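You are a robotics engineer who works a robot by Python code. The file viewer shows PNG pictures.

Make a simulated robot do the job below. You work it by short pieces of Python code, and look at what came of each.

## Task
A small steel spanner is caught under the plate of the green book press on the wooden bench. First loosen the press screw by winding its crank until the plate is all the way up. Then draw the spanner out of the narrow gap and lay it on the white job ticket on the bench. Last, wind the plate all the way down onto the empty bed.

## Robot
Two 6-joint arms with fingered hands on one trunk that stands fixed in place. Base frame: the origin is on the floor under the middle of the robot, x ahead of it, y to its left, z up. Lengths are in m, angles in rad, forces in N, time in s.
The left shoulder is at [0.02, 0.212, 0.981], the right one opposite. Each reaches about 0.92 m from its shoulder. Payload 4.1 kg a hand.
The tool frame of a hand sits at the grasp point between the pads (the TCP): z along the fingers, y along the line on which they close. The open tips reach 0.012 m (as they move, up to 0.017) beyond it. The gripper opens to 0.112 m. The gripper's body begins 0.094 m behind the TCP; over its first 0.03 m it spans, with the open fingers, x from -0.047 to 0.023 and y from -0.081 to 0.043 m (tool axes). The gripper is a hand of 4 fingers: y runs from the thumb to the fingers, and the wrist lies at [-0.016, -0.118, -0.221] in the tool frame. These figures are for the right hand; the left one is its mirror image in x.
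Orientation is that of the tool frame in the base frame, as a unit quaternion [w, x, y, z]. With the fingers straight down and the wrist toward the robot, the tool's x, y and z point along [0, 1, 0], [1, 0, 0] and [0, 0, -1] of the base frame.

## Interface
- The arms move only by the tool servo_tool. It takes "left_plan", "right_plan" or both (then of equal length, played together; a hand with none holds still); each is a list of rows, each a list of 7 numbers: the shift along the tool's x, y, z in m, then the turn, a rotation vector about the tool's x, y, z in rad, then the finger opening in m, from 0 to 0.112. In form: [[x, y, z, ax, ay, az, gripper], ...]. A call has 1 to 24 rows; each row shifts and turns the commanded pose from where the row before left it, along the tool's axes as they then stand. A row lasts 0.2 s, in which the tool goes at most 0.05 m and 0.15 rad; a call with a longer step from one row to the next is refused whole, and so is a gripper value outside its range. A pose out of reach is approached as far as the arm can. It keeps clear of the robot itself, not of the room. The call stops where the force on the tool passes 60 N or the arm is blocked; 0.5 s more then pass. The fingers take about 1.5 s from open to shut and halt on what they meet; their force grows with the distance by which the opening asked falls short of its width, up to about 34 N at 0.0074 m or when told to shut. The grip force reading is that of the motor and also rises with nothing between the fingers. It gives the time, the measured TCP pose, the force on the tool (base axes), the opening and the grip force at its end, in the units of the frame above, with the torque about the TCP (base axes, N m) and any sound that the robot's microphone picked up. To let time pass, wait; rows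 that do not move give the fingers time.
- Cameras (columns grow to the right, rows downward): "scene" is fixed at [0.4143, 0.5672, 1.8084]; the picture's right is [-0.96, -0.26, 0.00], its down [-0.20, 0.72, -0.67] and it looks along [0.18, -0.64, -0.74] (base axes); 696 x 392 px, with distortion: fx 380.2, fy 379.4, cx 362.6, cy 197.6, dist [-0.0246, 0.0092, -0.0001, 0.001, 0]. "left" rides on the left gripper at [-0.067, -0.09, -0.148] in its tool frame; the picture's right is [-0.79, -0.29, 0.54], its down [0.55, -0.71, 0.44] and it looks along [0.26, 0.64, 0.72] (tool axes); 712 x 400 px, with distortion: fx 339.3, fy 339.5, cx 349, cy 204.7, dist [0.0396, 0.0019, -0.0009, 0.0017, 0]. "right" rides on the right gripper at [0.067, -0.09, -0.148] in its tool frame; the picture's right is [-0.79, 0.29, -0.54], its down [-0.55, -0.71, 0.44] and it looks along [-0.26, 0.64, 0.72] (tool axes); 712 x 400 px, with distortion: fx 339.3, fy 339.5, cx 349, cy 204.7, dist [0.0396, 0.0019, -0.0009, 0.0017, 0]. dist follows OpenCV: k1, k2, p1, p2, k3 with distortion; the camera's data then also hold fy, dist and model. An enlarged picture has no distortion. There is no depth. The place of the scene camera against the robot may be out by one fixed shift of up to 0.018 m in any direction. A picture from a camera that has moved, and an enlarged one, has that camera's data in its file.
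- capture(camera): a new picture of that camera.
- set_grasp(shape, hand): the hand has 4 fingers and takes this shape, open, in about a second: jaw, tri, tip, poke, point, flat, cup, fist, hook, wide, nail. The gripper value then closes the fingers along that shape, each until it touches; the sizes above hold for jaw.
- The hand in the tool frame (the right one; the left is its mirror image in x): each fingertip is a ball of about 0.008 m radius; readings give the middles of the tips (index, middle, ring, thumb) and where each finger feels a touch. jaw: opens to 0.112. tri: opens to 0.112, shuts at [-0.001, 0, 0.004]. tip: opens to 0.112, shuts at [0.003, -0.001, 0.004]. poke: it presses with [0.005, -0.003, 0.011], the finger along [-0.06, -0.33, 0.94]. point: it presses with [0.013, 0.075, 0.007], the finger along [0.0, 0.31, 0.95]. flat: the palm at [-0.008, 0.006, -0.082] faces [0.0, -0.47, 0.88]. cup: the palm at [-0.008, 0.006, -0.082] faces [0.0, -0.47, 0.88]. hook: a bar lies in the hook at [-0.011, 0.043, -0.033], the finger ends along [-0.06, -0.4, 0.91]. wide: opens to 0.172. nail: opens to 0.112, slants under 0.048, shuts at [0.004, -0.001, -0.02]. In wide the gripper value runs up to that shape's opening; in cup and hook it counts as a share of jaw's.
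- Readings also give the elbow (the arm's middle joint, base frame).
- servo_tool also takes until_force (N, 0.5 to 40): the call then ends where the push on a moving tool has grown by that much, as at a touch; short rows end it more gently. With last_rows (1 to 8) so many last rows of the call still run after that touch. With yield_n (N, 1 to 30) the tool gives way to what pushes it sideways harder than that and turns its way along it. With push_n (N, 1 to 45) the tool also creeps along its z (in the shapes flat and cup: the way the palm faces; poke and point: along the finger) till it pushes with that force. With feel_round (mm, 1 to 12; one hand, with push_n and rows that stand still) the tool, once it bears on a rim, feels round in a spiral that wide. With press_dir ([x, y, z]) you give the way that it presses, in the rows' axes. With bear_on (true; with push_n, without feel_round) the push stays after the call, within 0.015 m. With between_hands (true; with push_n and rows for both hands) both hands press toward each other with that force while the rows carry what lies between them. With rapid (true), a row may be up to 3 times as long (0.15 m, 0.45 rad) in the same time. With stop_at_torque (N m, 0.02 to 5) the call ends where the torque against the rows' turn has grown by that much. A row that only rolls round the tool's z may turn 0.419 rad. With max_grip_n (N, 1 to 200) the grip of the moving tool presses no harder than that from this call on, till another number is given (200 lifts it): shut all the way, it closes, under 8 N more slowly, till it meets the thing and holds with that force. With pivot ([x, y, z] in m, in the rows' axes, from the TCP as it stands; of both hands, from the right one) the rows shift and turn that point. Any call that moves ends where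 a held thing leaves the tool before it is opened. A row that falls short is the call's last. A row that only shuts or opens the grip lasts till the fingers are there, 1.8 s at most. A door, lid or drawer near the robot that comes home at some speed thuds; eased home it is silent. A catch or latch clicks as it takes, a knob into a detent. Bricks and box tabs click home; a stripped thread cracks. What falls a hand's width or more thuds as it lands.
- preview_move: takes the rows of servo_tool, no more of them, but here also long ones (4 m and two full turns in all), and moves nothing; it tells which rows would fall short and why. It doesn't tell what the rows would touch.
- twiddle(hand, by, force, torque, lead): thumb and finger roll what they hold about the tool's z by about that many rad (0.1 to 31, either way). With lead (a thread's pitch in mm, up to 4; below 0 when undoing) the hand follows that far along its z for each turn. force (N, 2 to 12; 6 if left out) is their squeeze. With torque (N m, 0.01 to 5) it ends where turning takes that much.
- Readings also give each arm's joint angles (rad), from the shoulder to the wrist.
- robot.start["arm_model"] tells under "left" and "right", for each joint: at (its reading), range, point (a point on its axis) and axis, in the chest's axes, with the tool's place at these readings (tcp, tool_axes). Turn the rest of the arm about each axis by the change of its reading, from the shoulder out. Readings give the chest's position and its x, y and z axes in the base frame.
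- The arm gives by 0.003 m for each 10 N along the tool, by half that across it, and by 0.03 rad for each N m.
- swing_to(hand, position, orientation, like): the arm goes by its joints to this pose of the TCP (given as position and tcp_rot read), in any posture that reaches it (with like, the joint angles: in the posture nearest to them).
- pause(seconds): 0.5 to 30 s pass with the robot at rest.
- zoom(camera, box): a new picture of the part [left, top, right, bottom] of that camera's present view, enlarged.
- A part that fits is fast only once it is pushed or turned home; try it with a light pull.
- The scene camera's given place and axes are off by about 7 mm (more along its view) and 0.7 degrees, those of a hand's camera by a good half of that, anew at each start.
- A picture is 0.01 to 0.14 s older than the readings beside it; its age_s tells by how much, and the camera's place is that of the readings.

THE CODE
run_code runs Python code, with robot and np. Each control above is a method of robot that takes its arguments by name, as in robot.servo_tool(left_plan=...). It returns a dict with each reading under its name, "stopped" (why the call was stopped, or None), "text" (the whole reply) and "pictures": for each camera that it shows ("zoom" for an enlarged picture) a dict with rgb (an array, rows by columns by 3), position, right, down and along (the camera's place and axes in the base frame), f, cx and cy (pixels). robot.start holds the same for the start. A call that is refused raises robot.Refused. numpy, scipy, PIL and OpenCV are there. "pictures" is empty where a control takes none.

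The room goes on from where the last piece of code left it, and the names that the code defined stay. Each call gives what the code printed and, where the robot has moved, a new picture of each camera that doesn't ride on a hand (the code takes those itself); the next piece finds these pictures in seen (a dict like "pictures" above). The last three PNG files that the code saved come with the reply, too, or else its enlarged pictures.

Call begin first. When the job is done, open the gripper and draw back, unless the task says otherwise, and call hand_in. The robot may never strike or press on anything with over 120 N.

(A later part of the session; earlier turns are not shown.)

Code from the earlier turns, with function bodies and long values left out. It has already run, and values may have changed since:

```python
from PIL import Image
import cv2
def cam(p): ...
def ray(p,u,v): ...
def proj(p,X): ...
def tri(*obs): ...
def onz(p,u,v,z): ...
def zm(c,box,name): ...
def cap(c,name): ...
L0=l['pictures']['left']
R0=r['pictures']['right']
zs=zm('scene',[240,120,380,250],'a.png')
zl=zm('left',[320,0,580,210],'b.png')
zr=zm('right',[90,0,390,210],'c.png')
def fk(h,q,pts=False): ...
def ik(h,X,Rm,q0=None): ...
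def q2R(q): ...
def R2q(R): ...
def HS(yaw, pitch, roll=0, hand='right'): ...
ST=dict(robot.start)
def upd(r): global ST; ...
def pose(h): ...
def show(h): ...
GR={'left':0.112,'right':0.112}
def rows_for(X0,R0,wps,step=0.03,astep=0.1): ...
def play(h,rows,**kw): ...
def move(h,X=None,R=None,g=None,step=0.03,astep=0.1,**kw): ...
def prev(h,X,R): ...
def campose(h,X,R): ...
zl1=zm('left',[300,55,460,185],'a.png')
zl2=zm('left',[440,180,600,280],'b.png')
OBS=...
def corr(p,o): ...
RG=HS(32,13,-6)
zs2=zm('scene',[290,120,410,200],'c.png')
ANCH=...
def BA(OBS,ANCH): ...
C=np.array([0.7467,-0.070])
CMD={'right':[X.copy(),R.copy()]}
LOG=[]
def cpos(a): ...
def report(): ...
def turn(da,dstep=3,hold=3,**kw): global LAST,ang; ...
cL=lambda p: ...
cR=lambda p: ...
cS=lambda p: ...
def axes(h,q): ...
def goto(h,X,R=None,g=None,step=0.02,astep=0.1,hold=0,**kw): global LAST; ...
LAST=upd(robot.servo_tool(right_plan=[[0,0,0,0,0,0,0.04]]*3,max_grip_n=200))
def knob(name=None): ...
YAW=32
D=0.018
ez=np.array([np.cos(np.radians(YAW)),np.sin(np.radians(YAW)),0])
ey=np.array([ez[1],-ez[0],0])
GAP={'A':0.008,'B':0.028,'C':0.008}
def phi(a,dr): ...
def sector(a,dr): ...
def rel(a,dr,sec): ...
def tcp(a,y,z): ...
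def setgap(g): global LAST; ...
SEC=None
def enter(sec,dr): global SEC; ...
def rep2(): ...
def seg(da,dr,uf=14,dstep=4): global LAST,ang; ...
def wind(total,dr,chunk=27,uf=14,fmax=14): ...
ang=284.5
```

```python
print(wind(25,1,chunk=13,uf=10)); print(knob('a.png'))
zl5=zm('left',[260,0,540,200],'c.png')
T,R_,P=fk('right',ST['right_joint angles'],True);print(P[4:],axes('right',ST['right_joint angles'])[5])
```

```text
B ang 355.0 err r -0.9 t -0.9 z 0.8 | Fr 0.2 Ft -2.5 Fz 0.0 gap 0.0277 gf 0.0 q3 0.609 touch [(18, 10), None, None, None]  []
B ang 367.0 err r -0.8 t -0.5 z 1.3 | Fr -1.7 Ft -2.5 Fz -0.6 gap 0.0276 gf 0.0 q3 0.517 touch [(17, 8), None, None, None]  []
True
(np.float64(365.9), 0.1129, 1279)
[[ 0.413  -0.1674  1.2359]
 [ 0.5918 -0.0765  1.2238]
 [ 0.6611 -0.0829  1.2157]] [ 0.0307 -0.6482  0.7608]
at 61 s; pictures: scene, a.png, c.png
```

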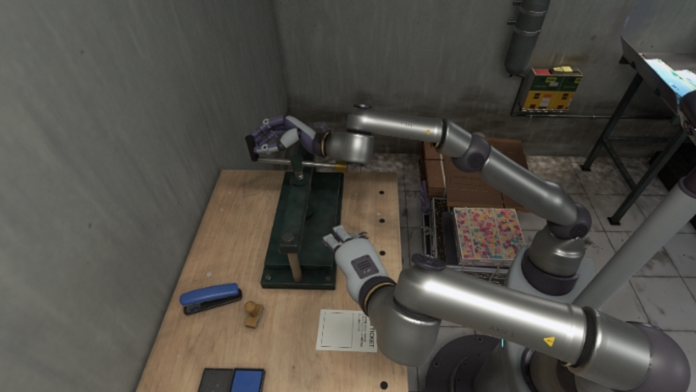

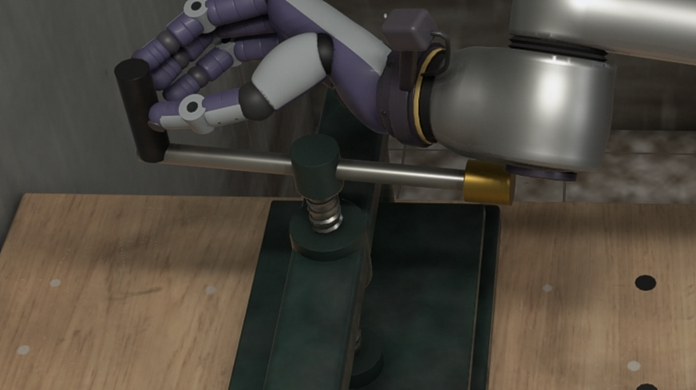

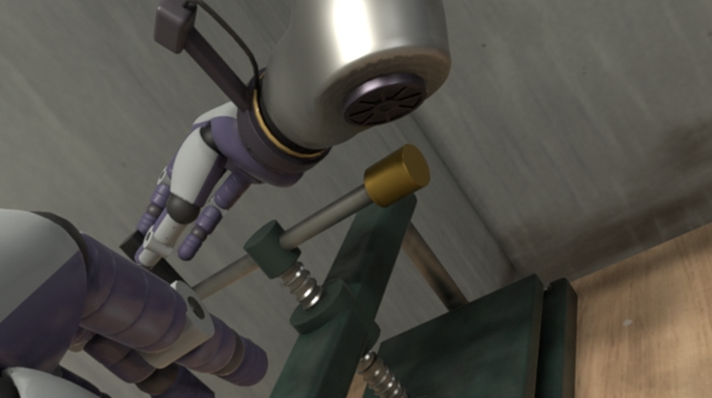

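```python
ok=wind(75,1,chunk=19,uf=10); print(ok,knob('a.png'))
if ok:
    ok=wind(81,1,chunk=27,uf=12); print(ok,knob('a.png'))
zl5=zm('left',[300,20,620,280],'c.png')
zr6=zm('right',[250,180,450,400],'b.png')
```

```text
B ang 386.0 err r -3.1 t -0.8 z 1.6 | Fr -2.1 Ft -2.5 Fz -0.8 gap 0.0278 gf 0.0 q3 0.456 touch [(16, 6), None, None, None]  []
B ang 405.0 err r -2.9 t -0.2 z 2.0 | Fr -1.6 Ft -2.4 Fz 1.0 gap 0.0278 gf 0.0 q3 0.522 touch [(17, 4), None, None, None]  []
B ang 424.0 err r -2.7 t 2.3 z -0.3 | Fr -2.0 Ft -2.7 Fz 0.3 gap 0.0276 gf 0.1 q3 0.648 touch [(17, -1), (16, 2), None, None]  []
B ang 442.0 err r -0.8 t 1.9 z -0.4 | Fr -1.9 Ft -2.2 Fz -0.1 gap 0.0275 gf 0.1 q3 0.833 touch [(20, -6), (17, -1), None, None]  []
True (np.float64(445.9), 0.1189, 1196)
C ang 469.0 err r -1.8 t 2.6 z -0.3 | Fr -2.5 Ft -2.9 Fz -0.3 gap 0.0064 gf 0.1 q3 1.063 touch [(13, -14), None, (8, -5), None]  []
C ang 496.0 err r 0.6 t 2.1 z 1.6 | Fr -2.7 Ft -3.2 Fz 0.2 gap 0.0084 gf 0.1 q3 1.318 touch [(13, -12), None, (7, -2), (-11, -8)]  []
C ang 522.0 err r 1.8 t -0.1 z 0.5 | Fr 2.4 Ft -3.0 Fz 0.7 gap 0.0077 gf 0.0 q3 1.497 touch [(11, -13), None, (6, -2), (-10, -6)]  []
B ang 523.0 err r 4.4 t -0.9 z 0.9 | Fr 1.8 Ft -2.7 Fz -0.1 gap 0.0283 gf 0.0 q3 1.543 touch [None, None, None, (-18, 2)]  []
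True (np.float64(520.3), 0.1184, 1263)
at 85 s; pictures: scene, a.png, c.png, b.png
```

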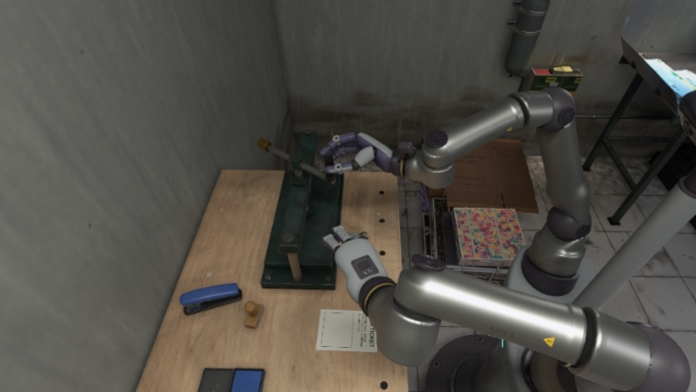

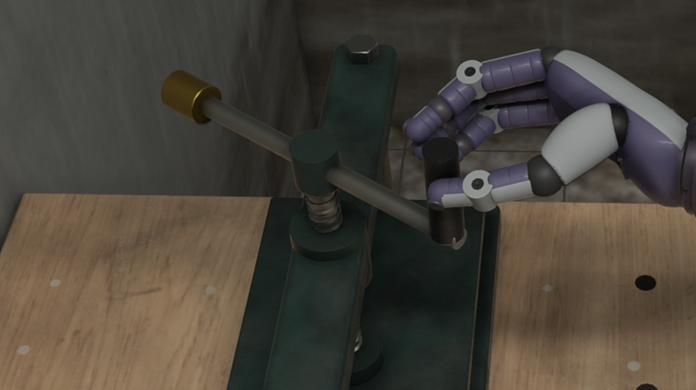

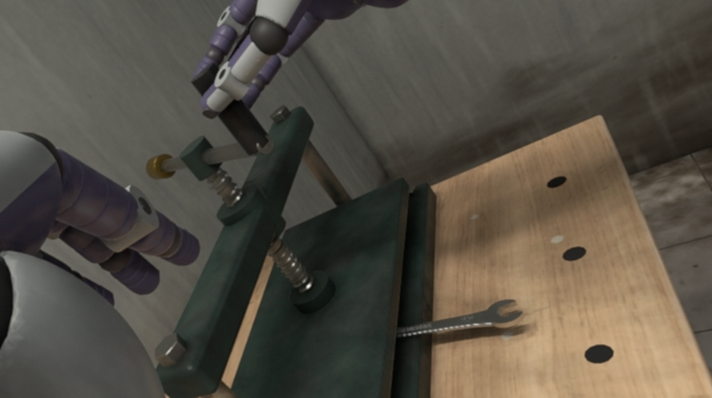

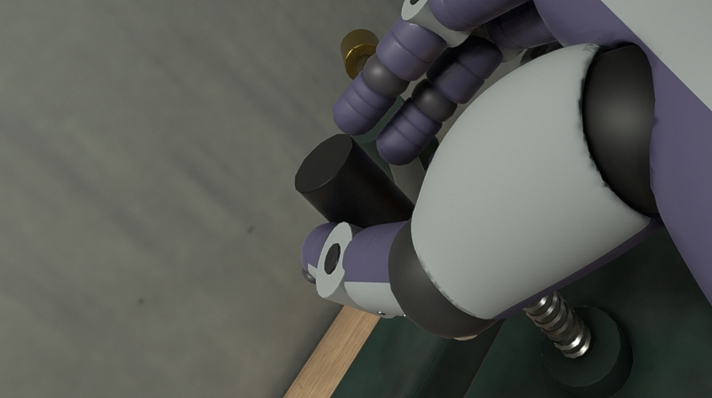

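```python
def zon(p,u,v,xy=C):
    zz=np.linspace(0.85,1.3,1801); e=[np.linalg.norm(proj(p,np.r_[xy,z])-[u,v]) for z in zz]; i=np.argmin(e); return round(zz[i],4),round(e[i],1)
zs8=zm('scene',[280,155,320,195],'a.png')
zl8=zm('left',[335,105,395,165],'b.png')
print('start',zon(cS(zs),309,118),zon(cS(zs2),88,193),zon(cL(zl1),275,203))
print(zon(cL(zl5),191,149))
print(tri((cR(zr6),324,164),(cS(robot.zoom(camera='scene',box=[240,120,370,220])['pictures']['zoom']),440,146)))
```

```text
start (np.float64(1.159), np.float64(0.7)) (np.float64(1.158), np.float64(0.6)) (np.float64(1.1582), np.float64(1.1))
(np.float64(1.1638), np.float64(1.7))
(array([ 0.6456, -0.0335,  1.2214]), [0.0002, 0.0002])
at 85 s; pictures: a.png, b.png
```

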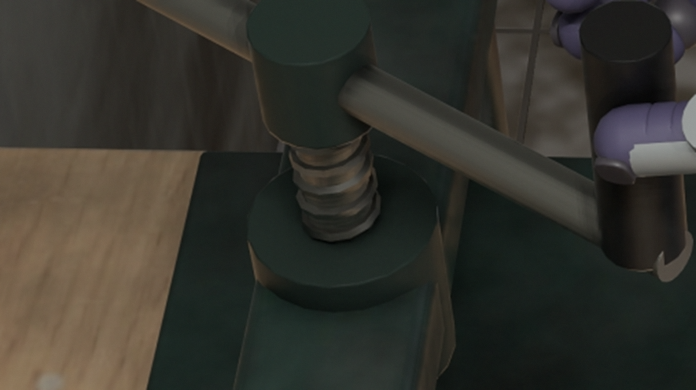

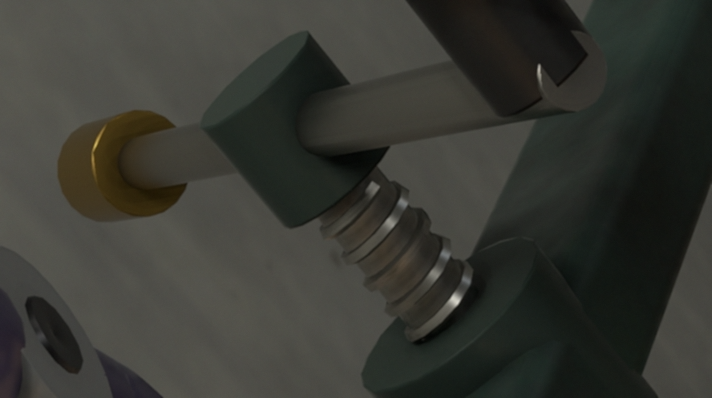

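```python
print(zon(cL(zl8),255,78), zon(cS(zs8),308,29))
ok=wind(360,1,chunk=30,uf=11); print(ok,ang,knob('a.png'))
zl8=zm('left',[335,105,395,165],'b.png')
zl5=zm('left',[300,20,620,280],'c.png')
```

```text
(np.float64(1.1655), np.float64(2.5)) (np.float64(1.1638), np.float64(3.7))
B ang 553.0 err r 0.2 t -0.6 z 1.3 | Fr 0.2 Ft -2.6 Fz 0.1 gap 0.0282 gf 0.1 q3 1.642 touch [None, None, None, (-16, 3)]  []
B ang 583.0 err r 1.2 t -2.3 z 1.8 | Fr -0.5 Ft -2.6 Fz -0.5 gap 0.0295 gf 0.0 q3 1.618 touch [None, None, None, (-16, 6)]  []
B ang 613.0 err r 1.3 t -0.2 z 1.9 | Fr -0.2 Ft -2.4 Fz 0.3 gap 0.0299 gf 0.0 q3 1.447 touch [None, None, None, (-18, 9)]  []
B ang 622.0 err r 0.4 t -0.7 z 1.0 | Fr 0.8 Ft -2.5 Fz 0.7 gap 0.0285 gf 0.0 q3 1.37 touch [None, None, None, (-18, 10)]  []
A ang 652.0 err r 2.4 t -4.7 z 0.7 | Fr 3.9 Ft -2.8 Fz -0.8 gap 0.0069 gf 0.1 q3 1.121 touch [(7, 8), None, None, (-8, 9)]  []
A ang 682.0 err r -0.0 t -2.1 z -0.4 | Fr 3.3 Ft -2.8 Fz 0.6 gap 0.0081 gf 0.0 q3 0.824 touch [(10, 11), None, None, None]  []
A ang 702.0 err r -0.4 t -0.6 z 0.8 | Fr 0.8 Ft -2.8 Fz -0.0 gap 0.0079 gf 0.1 q3 0.651 touch [(9, 10), None, None, None]  []
B ang 732.0 err r -3.0 t -2.3 z 1.4 | Fr -0.8 Ft -2.5 Fz -0.6 gap 0.0277 gf 0.1 q3 0.469 touch [(15, 8), None, None, None]  []
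B ang 762.0 err r -0.7 t -0.3 z 2.8 | Fr -1.3 Ft -2.4 Fz 0.0 gap 0.0273 gf 0.1 q3 0.438 touch [(14, 4), None, None, None]  []
B ang 792.0 err r -3.6 t 1.6 z 1.3 | Fr -0.9 Ft -2.3 Fz -1.2 gap 0.0272 gf 0.1 q3 0.696 touch [(18, -3), None, None, None]  []
B ang 802.0 err r -1.8 t 1.2 z -0.2 | Fr -2.8 Ft -2.6 Fz -0.2 gap 0.0281 gf 0.1 q3 0.799 touch [(20, -6), (17, 0), None, None]  []
C ang 832.0 err r 0.8 t -0.0 z 1.8 | Fr -1.3 Ft -2.5 Fz 0.4 gap 0.0073 gf 0.0 q3 1.058 touch [(14, -16), None, (8, -5), None]  []
C ang 862.0 err r -0.6 t 1.9 z 1.7 | Fr -1.8 Ft -2.8 Fz 0.7 gap 0.0075 gf 0.0 q3 1.34 touch [(11, -12), None, (7, -2), (-11, -7)]  []
C ang 882.0 err r 1.9 t 0.3 z 0.8 | Fr 1.5 Ft -2.7 Fz -0.0 gap 0.0087 gf 0.1 q3 1.475 touch [(9, -8), None, (6, -2), (-11, -7)]  []
B ang 883.0 err r 2.9 t 0.3 z 1.1 | Fr 2.8 Ft -3.3 Fz 0.5 gap 0.029 gf 0.0 q3 1.52 touch [None, None, None, (-18, 2)]  []
True 883.0 (np.float64(881.0), 0.1165, 1334)
at 135 s; pictures: scene, a.png, b.png, c.png
```

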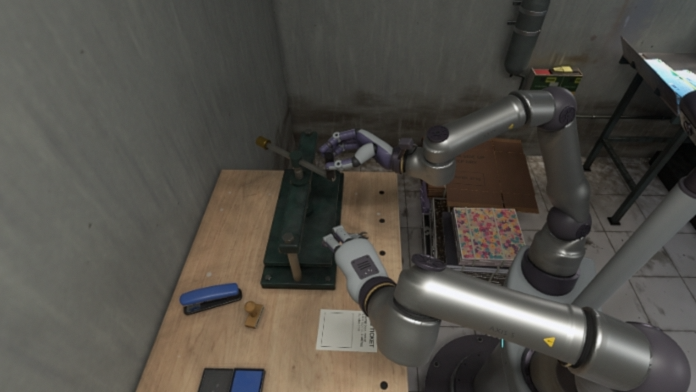

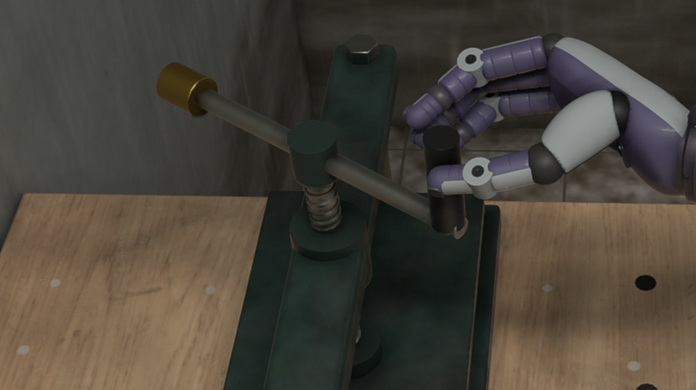

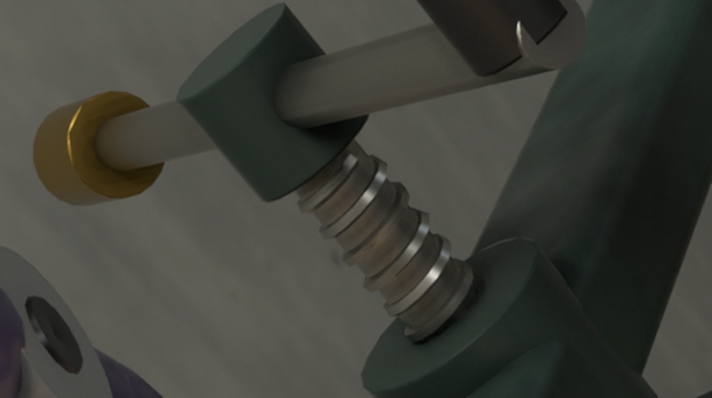

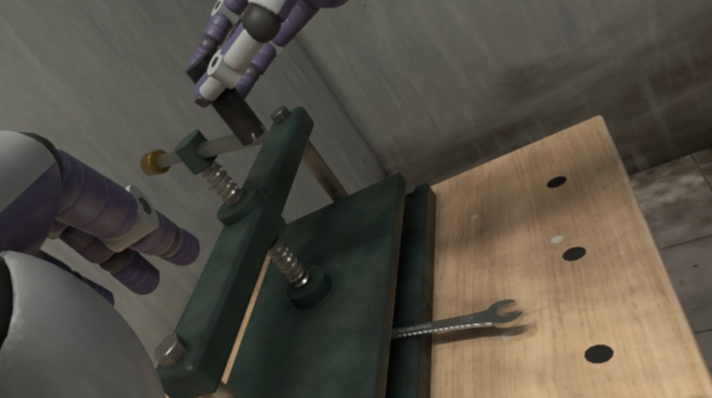

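```python
z1,z2=zon(cL(zl8),255,78)[0],zon(cL(zl8),232,51)[0]; print(z1,z2,z2-z1)
LEAD=0.007
ok=wind(360,1,chunk=30,uf=11); print(ok,ang,knob('a.png'))
zl8=zm('left',[325,95,395,165],'b.png')
zl5=zm('left',[300,20,620,280],'c.png')
```

```text
1.1655 1.1735 0.008000000000000007
B ang 913.0 err r 0.8 t -0.1 z 1.4 | Fr -0.3 Ft -2.5 Fz -0.3 gap 0.0302 gf 0.0 q3 1.628 touch [None, None, None, (-15, 2)]  []
B ang 943.0 err r 0.8 t -1.6 z 3.2 | Fr -0.0 Ft -2.2 Fz -0.4 gap 0.0283 gf 0.1 q3 1.599 touch [None, None, None, (-16, 6)]  []
B ang 973.0 err r 2.0 t -0.1 z 1.4 | Fr -0.4 Ft -2.5 Fz 0.6 gap 0.0281 gf 0.1 q3 1.438 touch [None, None, None, (-18, 9)]  []
B ang 982.0 err r 1.1 t -1.0 z 1.7 | Fr 0.5 Ft -2.7 Fz 0.5 gap 0.0285 gf 0.1 q3 1.358 touch [None, None, None, (-18, 9)]  []
A ang 1012.0 err r 0.4 t -2.1 z 1.4 | Fr 2.9 Ft -2.9 Fz -1.1 gap 0.01 gf 5.3 q3 1.093 touch [(9, 6), None, None, (-7, 7)]  []
A ang 1042.0 err r 0.1 t -4.1 z 1.2 | Fr 4.5 Ft -3.5 Fz 0.0 gap 0.01 gf 4.8 q3 0.812 touch [(11, 8), (10, 13), None, (-4, 8)]  []
A ang 1045.0 err r 0.0 t 0.0 z 0.0 | Fr 0.7 Ft 0.5 Fz -0.3 gap 0.0095 gf 6.7 q3 0.773 touch None stopped in row 2 (right hand): the held thing left the tool; the commanded pose is now the measured one []
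False 1045.0150753768844 (np.float64(1047.6), 0.1112, 2460)
at 156 s; pictures: scene, a.png, b.png, c.png
```

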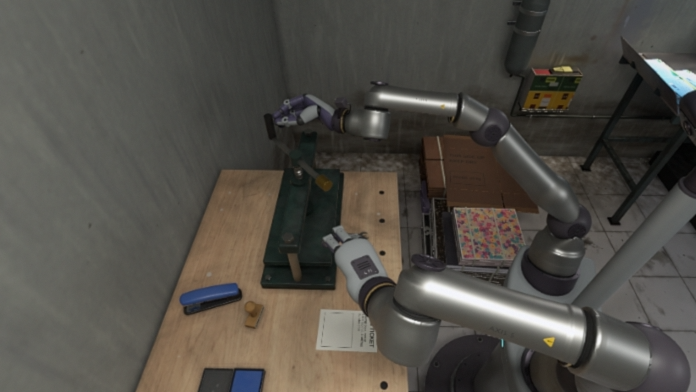

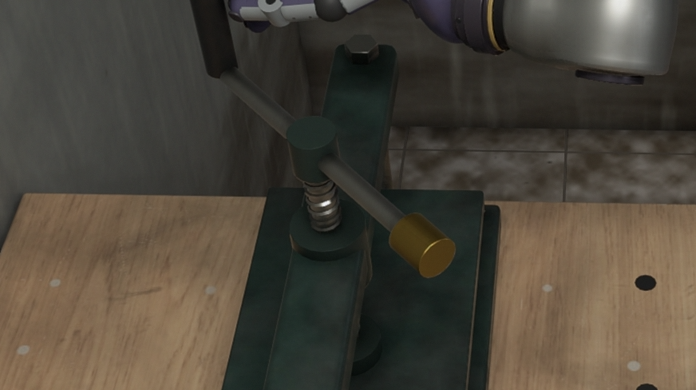

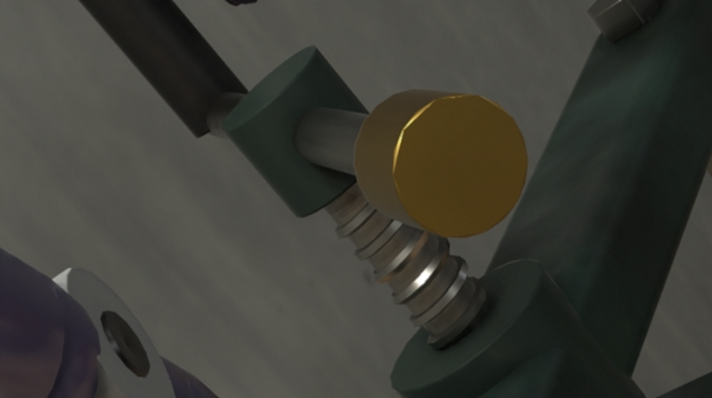

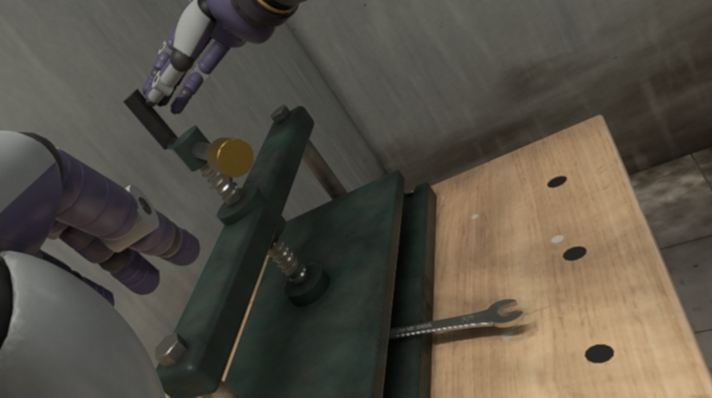

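```python
LEAD=0.008
CMD['right']=list(pose('right'))
def enter(sec,dr):
    global SEC
    if sec=='B':
        if GR['right']<0.027: setgap(GAP['B'])
    else:
        goto('right',tcp(ang,0,0.027 if sec=='A' else -0.027),RG,step=0.012,until_force=10)
        if LAST['stopped']: print('enter stopped'); return False
        setgap(GAP[sec])
    SEC=sec; return True
def seg(da,dr,uf=14,dstep=4):
    global ang,LAST
    n=int(np.ceil(da/dstep)); X0,R0=CMD['right']
    A=[ang+dr*da*i/n for i in range(0,n+1)]
    wps=[(tcp(a,*rel(a,dr,SEC)),RG,GR['right']) for a in A]
    if np.linalg.norm(wps[0][0]-X0)<0.001: wps=wps[1:]
    rows=rows_for(X0,R0,wps,0.05)+[[0,0,0,0,0,0,GR['right']]]*3
    assert len(rows)<=24
    LAST=upd(robot.servo_tool(right_plan=rows,until_force=uf))
    if LAST['stopped']:
        CMD['right']=list(pose('right')); X=CMD['right'][0]
        AA=np.linspace(A[0],A[-1],200); ang=float(AA[np.argmin([np.linalg.norm(tcp(a,*rel(a,dr,SEC))-X) for a in AA])])
    else:
        ang=A[-1]; CMD['right']=[wps[-1][0],RG.copy()]
    return rep2()
ok=wind(1243-ang,1,chunk=30,uf=11); print(ok,ang,knob('a.png'))
zl8=zm('left',[325,95,395,165],'b.png')
zl5=zm('left',[300,20,620,280],'c.png')
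```

```text
A ang 1062.0 err r 0.8 t -1.5 z 1.3 | Fr 0.2 Ft -2.5 Fz -1.0 gap 0.0061 gf 0.1 q3 0.616 touch [(9, 10), None, None, None]  []
B ang 1092.0 err r -0.6 t -2.7 z -0.5 | Fr -1.5 Ft -2.3 Fz 0.8 gap 0.0269 gf 0.0 q3 0.426 touch [(16, 9), None, None, None]  []
B ang 1122.0 err r -2.6 t -1.8 z -0.8 | Fr -1.1 Ft -2.5 Fz -0.8 gap 0.0276 gf 0.1 q3 0.414 touch [(16, 5), None, None, None]  []
B ang 1152.0 err r -2.5 t -1.2 z -0.7 | Fr -1.8 Ft -2.6 Fz 0.4 gap 0.0277 gf 0.0 q3 0.661 touch [(19, -4), (16, 1), None, None]  []
B ang 1162.0 err r -1.6 t -1.4 z -1.1 | Fr -1.1 Ft -3.1 Fz 0.7 gap 0.0277 gf 0.1 q3 0.768 touch [(19, -6), (16, -2), None, None]  []
C ang 1192.0 err r -0.9 t -0.2 z -0.5 | Fr -2.2 Ft -2.7 Fz 0.4 gap 0.0069 gf 0.1 q3 1.044 touch [(13, -14), None, (8, -4), None]  []
C ang 1222.0 err r -1.0 t -0.8 z -0.3 | Fr -0.2 Ft -1.9 Fz 0.4 gap 0.0056 gf 0.2 q3 1.319 touch [(11, -10), None, (7, -1), (-12, -8)]  []
C ang 1242.0 err r 2.3 t -0.4 z -2.2 | Fr 3.0 Ft -2.8 Fz 0.4 gap 0.0069 gf 0.0 q3 1.459 touch [(12, -13), None, (6, -2), (-10, -7)]  []
B ang 1243.0 err r 1.4 t 0.2 z -1.2 | Fr 1.4 Ft -2.7 Fz -0.1 gap 0.0284 gf 0.1 q3 1.499 touch [None, None, None, (-18, 0)]  []
True 1243.0150753768844 (np.float64(1241.9), 0.1158, 1376)
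at 186 s; pictures: scene, a.png, b.png, c.png
```

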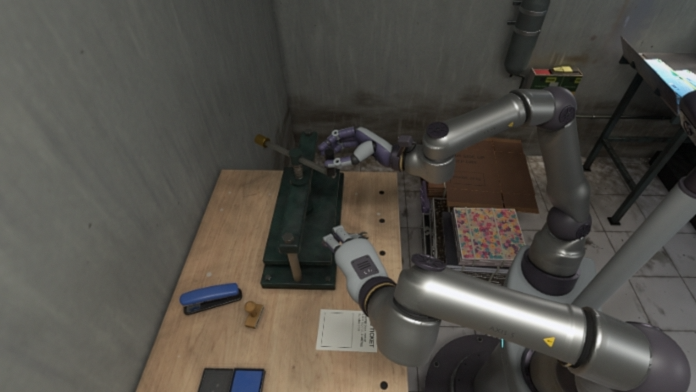

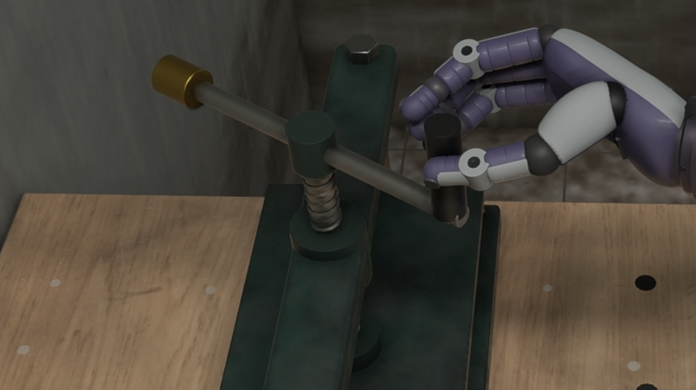

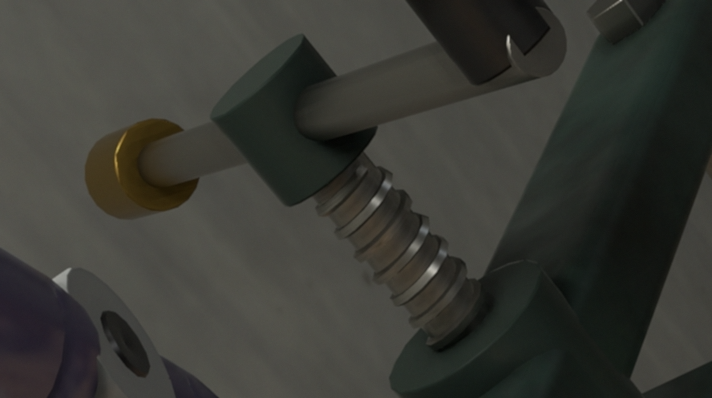

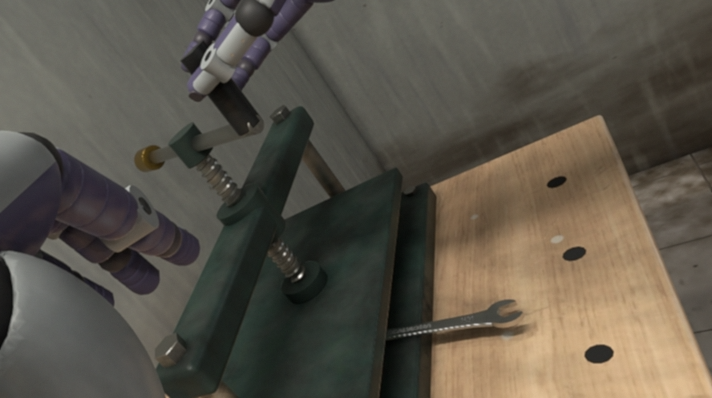

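```python
def reach(a0,a1,dr):
    q=np.array(ST['right_joint angles']);out=[]
    for a in np.arange(a0,a1,10*dr):
        q,e=ik('right',tcp(a,*rel(a,dr,sector(a,dr))),RG,q); out.append((e,q[3],q[4],q[5]))
    out=np.array(out); return out[:,0].max().round(4),out[:,1].min().round(2),out[:,2].max().round(2),out[:,3].max().round(2)
for k in range(3): print(reach(ang+360*k,ang+360*(k+1),1))
if reach(ang,ang+360,1)[0]<0.001:
    ok=wind(360,1,chunk=30,uf=11); print(ok,ang,knob('a.png'))
    zl8=zm('left',[325,95,395,165],'b.png')
    zl5=zm('left',[300,20,620,280],'c.png')
```

```text
(np.float64(0.0), np.float64(0.29), np.float64(2.11), np.float64(-0.32))
(np.float64(0.0), np.float64(0.19), np.float64(2.18), np.float64(-0.31))
(np.float64(0.0015), np.float64(0.03), np.float64(2.28), np.float64(-0.31))
B ang 1273.0 err r 0.4 t 0.2 z 0.0 | Fr -0.4 Ft -2.4 Fz -0.4 gap 0.0286 gf 0.1 q3 1.607 touch [None, None, None, (-15, 2)]  []
B ang 1303.0 err r 2.1 t -0.1 z 1.0 | Fr -0.2 Ft -1.9 Fz -0.6 gap 0.0291 gf 0.0 q3 1.576 touch [None, None, None, (-16, 6)]  []
B ang 1333.0 err r -0.4 t -0.4 z -1.3 | Fr 0.3 Ft -2.4 Fz 0.0 gap 0.0284 gf 0.1 q3 1.401 touch [None, None, None, (-18, 9)]  []
B ang 1342.0 err r 1.2 t -0.8 z -0.5 | Fr -0.4 Ft -2.1 Fz 0.1 gap 0.0295 gf 0.0 q3 1.328 touch [None, None, None, (-19, 9)]  []
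A ang 1366.0 err r 0.0 t 0.0 z 0.0 | Fr -0.0 Ft -5.8 Fz -0.3 gap 0.0085 gf 5.2 q3 1.11 touch [(5, 8), None, None, (-7, 7)] stopped in row 10 (right hand): the force on the tool changed by as much as was asked; the commanded pose now lies on the row's line, as far along as the tool got []
False 1365.9849246231156 (np.float64(1363.5), 0.1145, 2640)
at 203 s; pictures: scene, a.png, b.png, c.png
```

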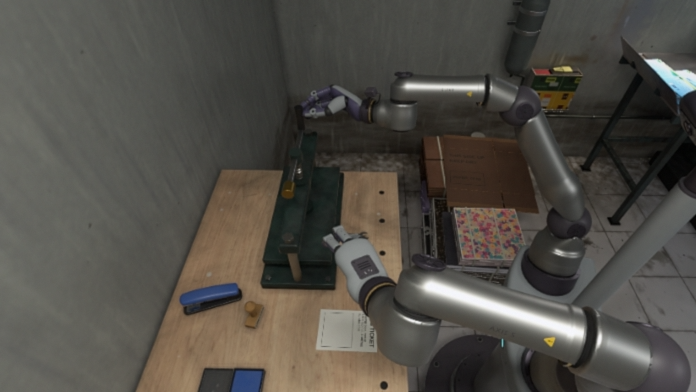

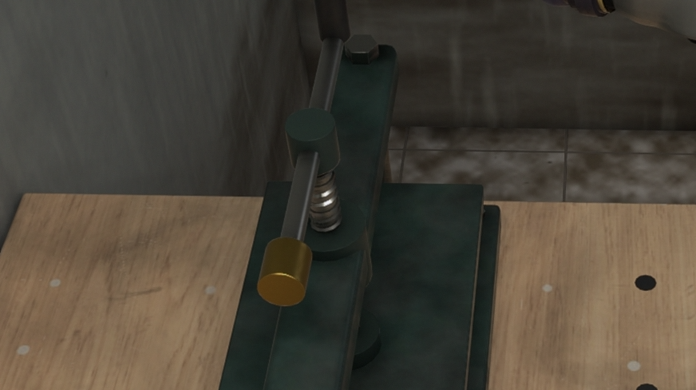

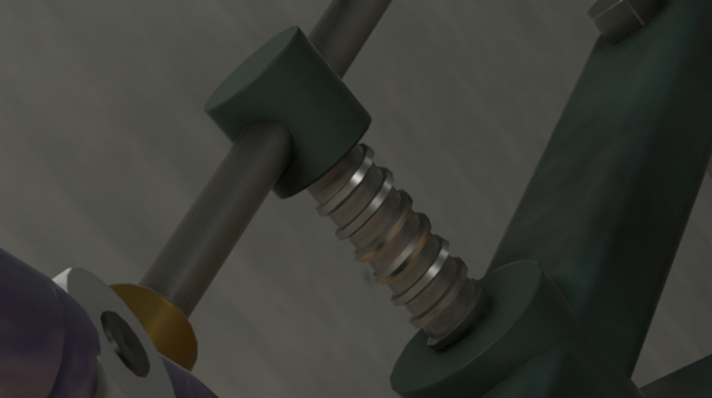

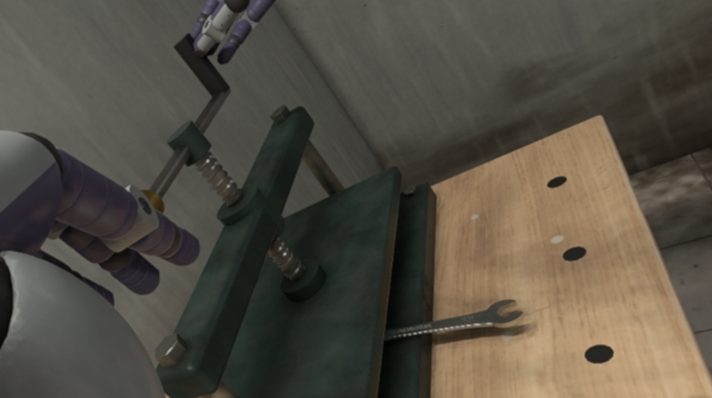

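```python
k0=knob()
seg(5,1,uf=10,dstep=1); print(k0,knob('a.png'))
print(LAST['text'])
```

```text
A ang 1366.0 err r 0.0 t 0.0 z 0.0 | Fr 2.0 Ft -6.5 Fz -2.6 gap 0.0089 gf 4.9 q3 1.112 touch [(6, 7), None, None, (-7, 7)] stopped in row 5 (right hand): the force on the tool changed by as much as was asked; the commanded pose now lies on the row's line, as far along as the tool got []
(np.float64(1363.4), 0.1145, 2641) (np.float64(1363.5), 0.1145, 2645)
clock: 204.3
left_position: [0.5186, 0.2018, 1.17]
left_tcp_rot: [0.2, 0.914, 0.342, 0.09]
left_ft_force: [0.2, 0.1, 0.8]
left_moment: [-0.02, -0.02, -0.02]
left_finger_gap: 0.1117
left_gripper_force: 0.0
left_shape: jaw
left_fingertips: [[-0.0122, 0.0627, 0.0034], [0.0109, 0.0651, 0.0043], [0.0335, 0.0641, -0.0005], [-0.0003, -0.0641, 0.0018]]
left_joint angles: [-0.08, 0.148, 0.0, 1.412, 0.548, 0.899, -1.11]
left_elbow: [0.1102, 0.3309, 1.3249]
right_position: [0.763, -0.1877, 1.2255]
right_tcp_rot: [-0.139, 0.74, 0.254, 0.607]
right_ft_force: [-5.7, -3.7, -2.6]
right_moment: [0.01, -0.02, 0.03]
right_finger_gap: 0.0089
right_gripper_force: 4.9
right_shape: jaw
right_fingertips: [[0.0074, 0.0106, 0.0044], [-0.011, 0.0083, 0.0031], [-0.0287, 0.0056, 0.0001], [0.0002, -0.0105, 0.0019]]
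right_touch: [[0.0075, 0.0061, 0.0074], -, -, [0.0, -0.0067, 0.0074]]
right_joint angles: [-0.194, 0.55, 0.0, 1.112, 1.55, -0.319, -0.524]
right_elbow: [0.2397, -0.2756, 1.276]
right joints allow a turn about the tool's z of: [1.047, 0.0]
chest position: [0.0004, -0.0005, 0.9805]
chest axes: [[1.0, 0.0002, 0.0002], [-0.0002, 1.0, 0.0001], [-0.0002, -0.0001, 1.0]]
stopped in row 5 (right hand): the force on the tool changed by as much as was asked; the commanded pose now lies on the row's line, as far along as the tool got
at 204 s; pictures: scene, a.png
```

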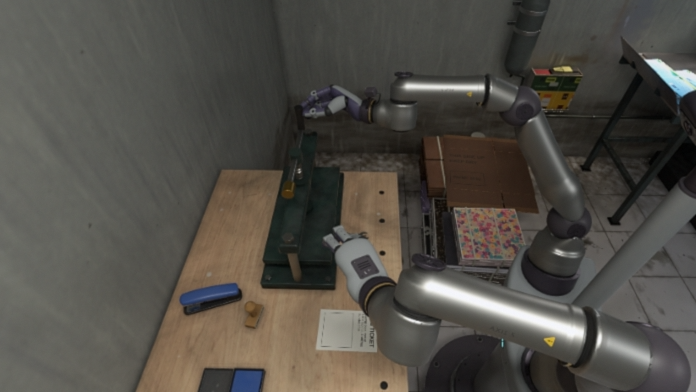

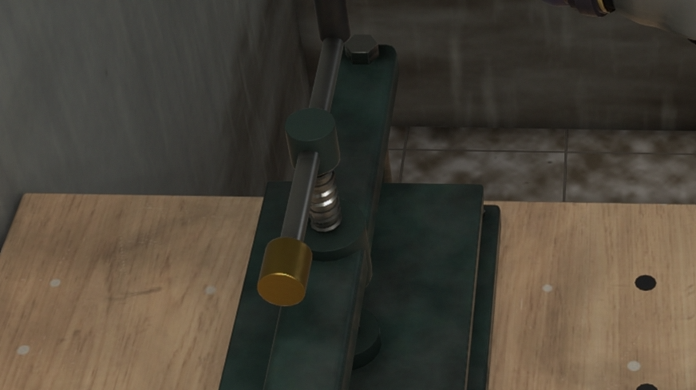

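```python
TOPANG=1363.5
CMD['right']=list(pose('right'))
X=CMD['right'][0]
goto('right',X-0.02*ez,RG,g=0.03,step=0.01)
goto('right',X-0.10*ez+[0,0,0.02],RG,g=0.06,step=0.03)
goto('right',np.array([0.52,-0.36,1.27]),RG,step=0.04); show('right')
print(knob())
zl9=zm('left',[440,170,600,280],'a.png')
zs9=zm('scene',[300,290,400,370],'b.png')
L4=cap('left','c.png')
```

```text
right pos [ 0.5618 -0.3293  1.2634] F [0.5 0.3 0.4] M [ 0.03  0.02 -0.01] gap 0.0595 gf 0.0 q [ 0.079 -0.065  0.     1.702  1.562 -0.047 -0.555] stopped None
(np.float64(1363.5), 0.1145, 2643)
at 208 s; pictures: scene, a.png, b.png, c.png
```

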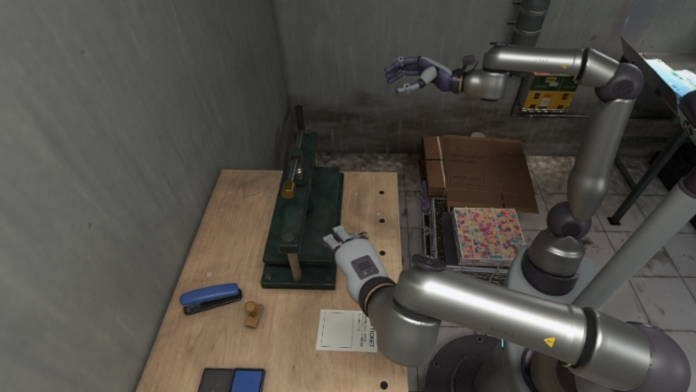

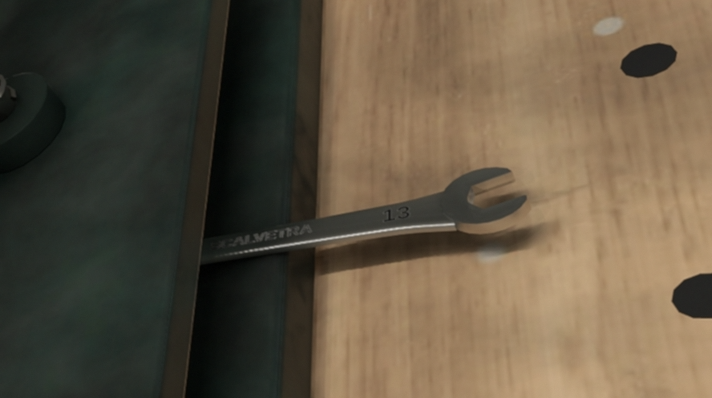

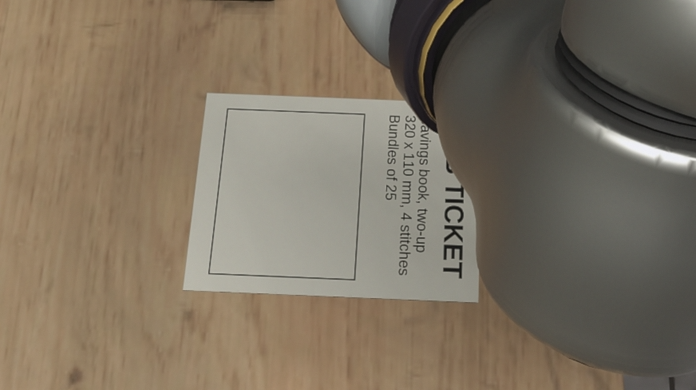

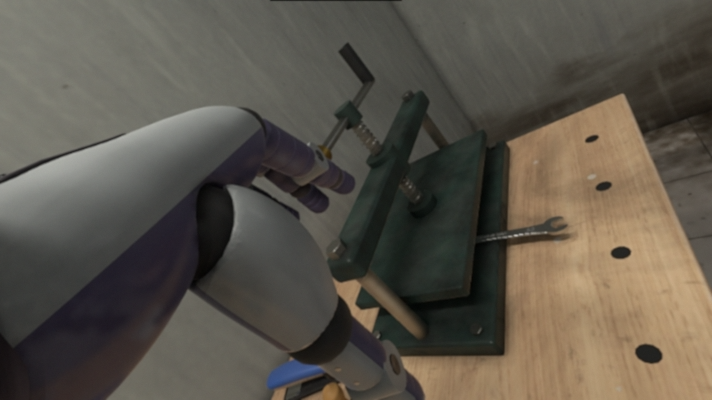

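```python
print([l for l in LAST['text'].split('\n') if not l.startswith(('left_','right_','chest'))])
CMD['right']=list(pose('right'))
ZB=0.880
for px in [(207,93),(184,290),(478,302)]: print('ticket s',onz(cS(zs9),*px,ZB))
for px in [(385,221),(431,264),(391,308),(350,259)]: print('ticket l',onz(cL(L0),*px,ZB))
print(tri((cS(zs9),207,93),(cL(L0),385,221),(cR(R0),61,100)),tri((cS(zs9),184,290),(cL(L0),350,259)),tri((cS(zs9),478,302),(cL(L0),391,308)))
U=np.array([np.cos(np.radians(13.6)),np.sin(np.radians(13.6)),0]);V=np.array([-U[1],U[0],0]);C3=np.r_[C,0]
def uv(P): P=np.array(P)-C3; return np.array([P@U,P@V,P[2]]).round(4)
for n,px in [('root',(467,198)),('13',(396,213)),('C',(224,243)),('A',(305,229)),('tip1',(511,171)),('tip2',(527,196))]: print(n,uv(onz(cL(zl9),*px,0.9096)))
print('bed edge',uv(onz(cL(zl9),298,150,0.905)),uv(onz(cL(zl9),283,380,0.905)),'bed foot',uv(onz(cL(zl9),320,150,0.88)))
RS=np.array([U,-V,[0,0,-1]]).T
Xs=C3-0.148*U+0.05*V+[0,0,0.907]
for dzz in [0.12,0]:
    q,e=ik('left',Xs+[0,0,dzz],RS,ST['left_joint angles']);print(q,e,fk('left',q,True)[2][3:])
```

```text
['clock: 207.6', "right hand out of reach, approached as far as the arm can: row 4 (row 4: the arm can't take that pose from this posture; short by 0.009 m and 0.017 rad)", "right joints allow a turn about the tool's z of: [0.0, 0.0]"]
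ticket s [0.6181 0.1711 0.88  ]
ticket s [0.5938 0.2729 0.88  ]
ticket s [0.4513 0.2391 0.88  ]
ticket l [0.6145 0.1698 0.88  ]
ticket l [0.4783 0.1369 0.88  ]
ticket l [0.4521 0.2406 0.88  ]
ticket l [0.5901 0.2751 0.88  ]
(array([0.6165, 0.1717, 0.8802]), [0.0016, 0.0024, 0.0021]) (array([0.592 , 0.2742, 0.8802]), [0.0021, 0.0021]) (array([0.4512, 0.2398, 0.8821]), [0.0, 0.0])
root [-0.1712  0.0482  0.9096]
13 [-0.1461  0.0474  0.9096]
C [-0.0763  0.0414  0.9096]
A [-0.1109  0.0444  0.9096]
tip1 [-0.1865  0.0398  0.9096]
tip2 [-0.1907  0.0541  0.9096]
bed edge [-0.1036 -0.0093  0.905 ] [-0.1033  0.1146  0.905 ] bed foot [-0.1009 -0.0347  0.88  ]
[-0.4952  0.9327  0.      0.6982  0.1855  1.2533 -0.8998] 7.359955508655605e-12 [[0.3021 0.1348 1.2137]
 [0.383  0.1044 1.2576]
 [0.5793 0.0625 1.2484]
 [0.5892 0.0216 1.1925]]
[-0.432   0.9515  0.      1.0528  0.2461  0.9011 -1.0582] 3.8429542937401215e-13 [[0.3144 0.1483 1.2023]
 [0.4023 0.1087 1.2117]
 [0.5793 0.0625 1.1284]
 [0.5892 0.0216 1.0725]]
at 208 s; pictures: none, as the robot has not moved
```

```python
def RSy(az):
    u=np.array([np.cos(np.radians(az)),np.sin(np.radians(az)),0]);v=np.array([-u[1],u[0],0]); return np.array([u,-v,[0,0,-1]]).T
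RS=RSy(8.6)
CMD['left']=list(pose('left'))
Xs=C3-0.143*U+0.047*V+[0,0,0.907]
r=upd(robot.set_grasp(shape='tri',hand='left')); print(ST['left_fingertips'])
goto('left',np.array([0.53,0.05,1.08]),RS,g=0.06,step=0.035)
zl10=zm('left',[300,40,600,300],'a.png')
goto('left',Xs+[0,0,0.075],RS,g=0.05,step=0.03,hold=2); show('left'); print(Xs, ST['left_fingertips'])
L5=cap('left','b.png')
zl11=zm('left',[300,130,520,350],'c.png')
```

```text
[[-0.0122, 0.0627, 0.0034], [0.0109, 0.0651, 0.0043], [0.0269, -0.0176, -0.0376], [-0.0003, -0.0641, 0.0018]]
left pos [ 0.5967 -0.0562  0.9818] F [-0.1  0.4  0. ] M [ 0.03  0.   -0.01] gap 0.0478 gf 0.2 q [-0.463  0.991  0.     0.712  0.223  1.234 -1.025] stopped None
[ 0.5967 -0.0579  0.907 ] [[-0.0087, 0.0322, 0.0055], [0.0107, 0.0327, 0.0035], [0.028, -0.0202, -0.0451], [0.0003, -0.0329, 0.0029]]
at 212 s; pictures: scene, a.png, b.png, c.png
```

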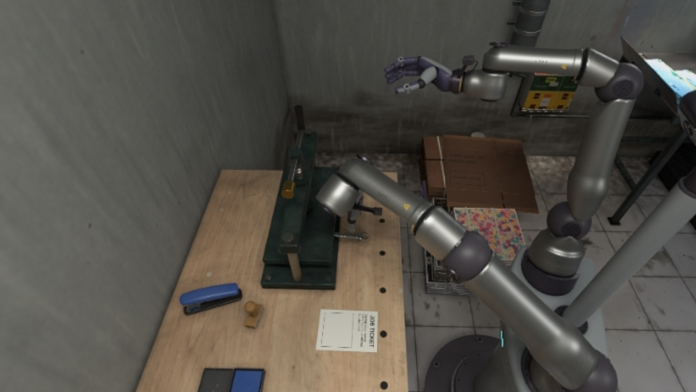

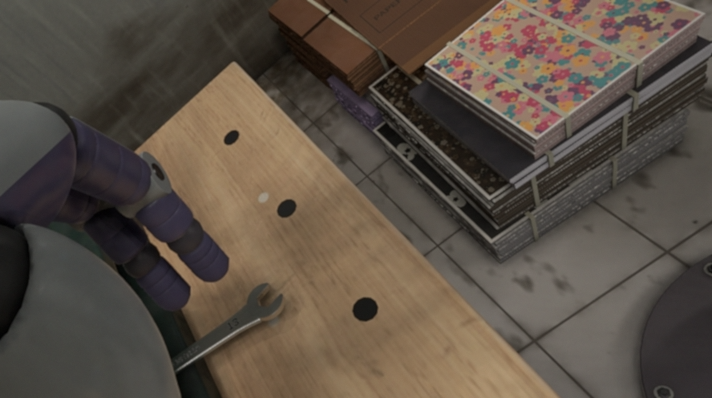

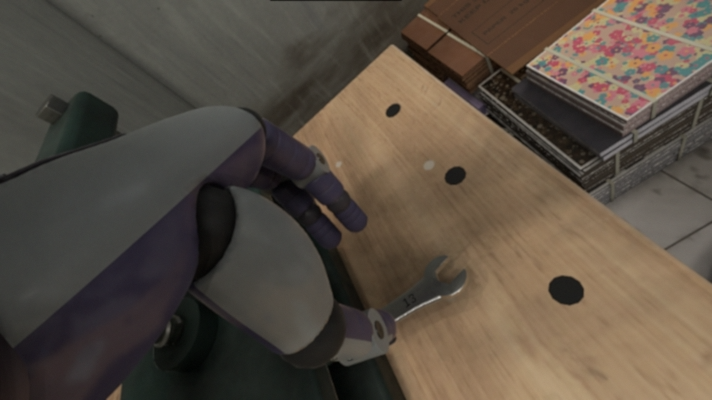

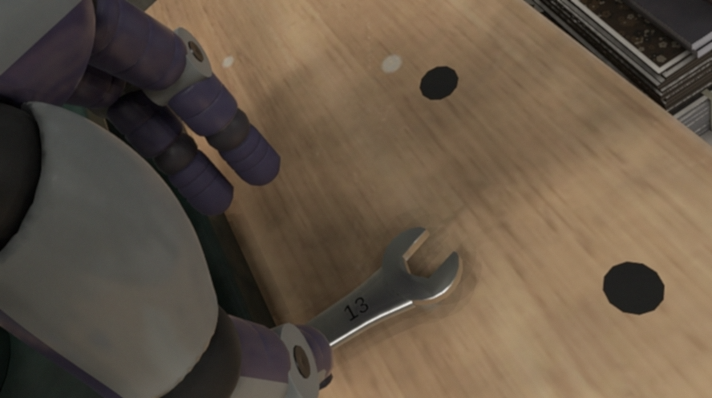

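```python
OBS['13']=[('l',zl11,356,309),('l',zl10,233,323),('l',zl9,396,213),('l',zl2,401,195),('r',zr,264,332)]
OBS['h1']+=[('l',zl11,633,288),('l',zl10,365,309)]
OBS['h2']+=[('l',zl11,438,82),('l',zl10,286,208),('l',zl9,649,60)]
OBS['h3']+=[('l',L5,393,110),('l',zl10,232,137)]
OBS['tk1']=[('s',zs9,207,93),('l',L0,385,221),('r',R0,61,100)]
X,R=pose('left'); TP=[X+R@np.array(t) for t in ST['left_fingertips']]
print([proj(cL(zl11),p) for p in TP])
ANCH2=ANCH+[('l',zl11,257,163,TP[0]),('l',zl11,211,194,TP[1])]
OFF2,PT2=BA(OBS,ANCH2)
for k in OFF2: print(k,OFF2[k])
for k in PT2: print(k,PT2[k],uv(PT2[k]))
```

```text
[array([257.2338, 169.0084]), array([209.7462, 195.6748]), array([ 92.8241, 329.0121]), array([296.5798, 358.9014])]
rms 0.757421815463342 max 2.755664208572618
l [ 0.0015  0.0008 -0.0091 -0.006  -0.0097  0.0097]
r [-0.0025 -0.0048 -0.0117 -0.0062 -0.0052 -0.0038]
s [ 0.0131  0.0083 -0.004   0.0024  0.0007 -0.0065]
htop [ 0.6426 -0.037   1.2143] [-0.0935  0.0565  1.2143]
hub [ 0.7473 -0.0692  1.1591] [0.0008 0.0006 1.1591]
brass [ 0.8612 -0.1051  1.1432] [ 0.103  -0.061   1.1432]
rodend [ 0.6348 -0.034   1.1431] [-0.1003  0.0613  1.1431]
boltfar [ 0.7941 -0.258   1.0967] [ 0.0019 -0.1939  1.0967]
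boltnear [0.7    0.1195 1.097 ] [-0.0009  0.1952  1.097 ]
sproot [ 0.572  -0.0631  0.91  ] [-0.1682  0.0478  0.91  ]
h0 [0.4749 0.0785 0.8817] [-0.2293  0.2082  0.8817]
h1 [ 0.5046 -0.0372  0.8804] [-0.2276  0.0888  0.8804]
h2 [ 0.5345 -0.1548  0.8805] [-0.2262 -0.0325  0.8805]
h3 [ 0.564  -0.2707  0.881 ] [-0.2248 -0.1521  0.881 ]
bbnear [0.6216 0.1031 0.916 ] [-0.0809  0.1976  0.916 ]
bbfar [ 0.7204 -0.283   0.913 ] [-0.0756 -0.2009  0.913 ]
13 [ 0.5958 -0.0553  0.9113] [-0.1432  0.0498  0.9113]
tk1 [0.617  0.1749 0.8828] [-0.0685  0.2686  0.8828]
at 212 s; pictures: none, as the robot has not moved
```

```python
OFF=OFF2
print('plate corners',uv(tri((cL(zl),281,335),(cR(zr),135,212))[0]),uv(tri((cL(zl),531,55),(cR(zr),499,349))[0]))
for n,px in [('13',(396,213)),('C',(224,243)),('A',(305,229))]: print(n,onz(cL(zl9),*px,0.911))
Xs=np.array([0.5965,-0.0552,0.9105])
e=pose('left')[0]-CMD['left'][0]; print('err',e)
goto('left',Xs+[0,0,0.03],RS,g=0.04,step=0.015,until_force=4,hold=2); show('left')
if not LAST['stopped']:
    goto('left',Xs,RS,step=0.008,until_force=3,hold=3); show('left')
print(ST['left_fingertips'],LAST.get('left_touch'))
zl12=zm('left',[280,170,440,330],'a.png')
zs12=zm('scene',[310,190,400,260],'b.png')
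```

```text
plate corners [-0.0961  0.1749  0.9499] [-0.0929 -0.1746  0.9482]
13 [ 0.5941 -0.0556  0.911 ]
C [ 0.6635 -0.0453  0.911 ]
A [ 0.629  -0.0503  0.911 ]
err [ 0.      0.0017 -0.0002]
left pos [ 0.5973 -0.0558  0.9401] F [0.3 0.5 0.3] M [-0.02 -0.03  0.02] gap 0.0413 gf 0.0 q [-0.44   0.99   0.     0.855  0.244  1.1   -1.086] stopped None
left pos [ 0.5957 -0.0561  0.9096] F [-0.1 -0.1  0.5] M [-0.03 -0.01 -0.01] gap 0.0413 gf 0.0 q [-0.422  1.004  0.     0.922  0.258  1.026 -1.126] stopped None
[[-0.009, 0.0278, 0.0044], [0.0101, 0.0267, 0.004], [0.0266, -0.0217, -0.0449], [0.0, -0.0288, 0.0036]] None
at 216 s; pictures: scene, a.png, b.png
```

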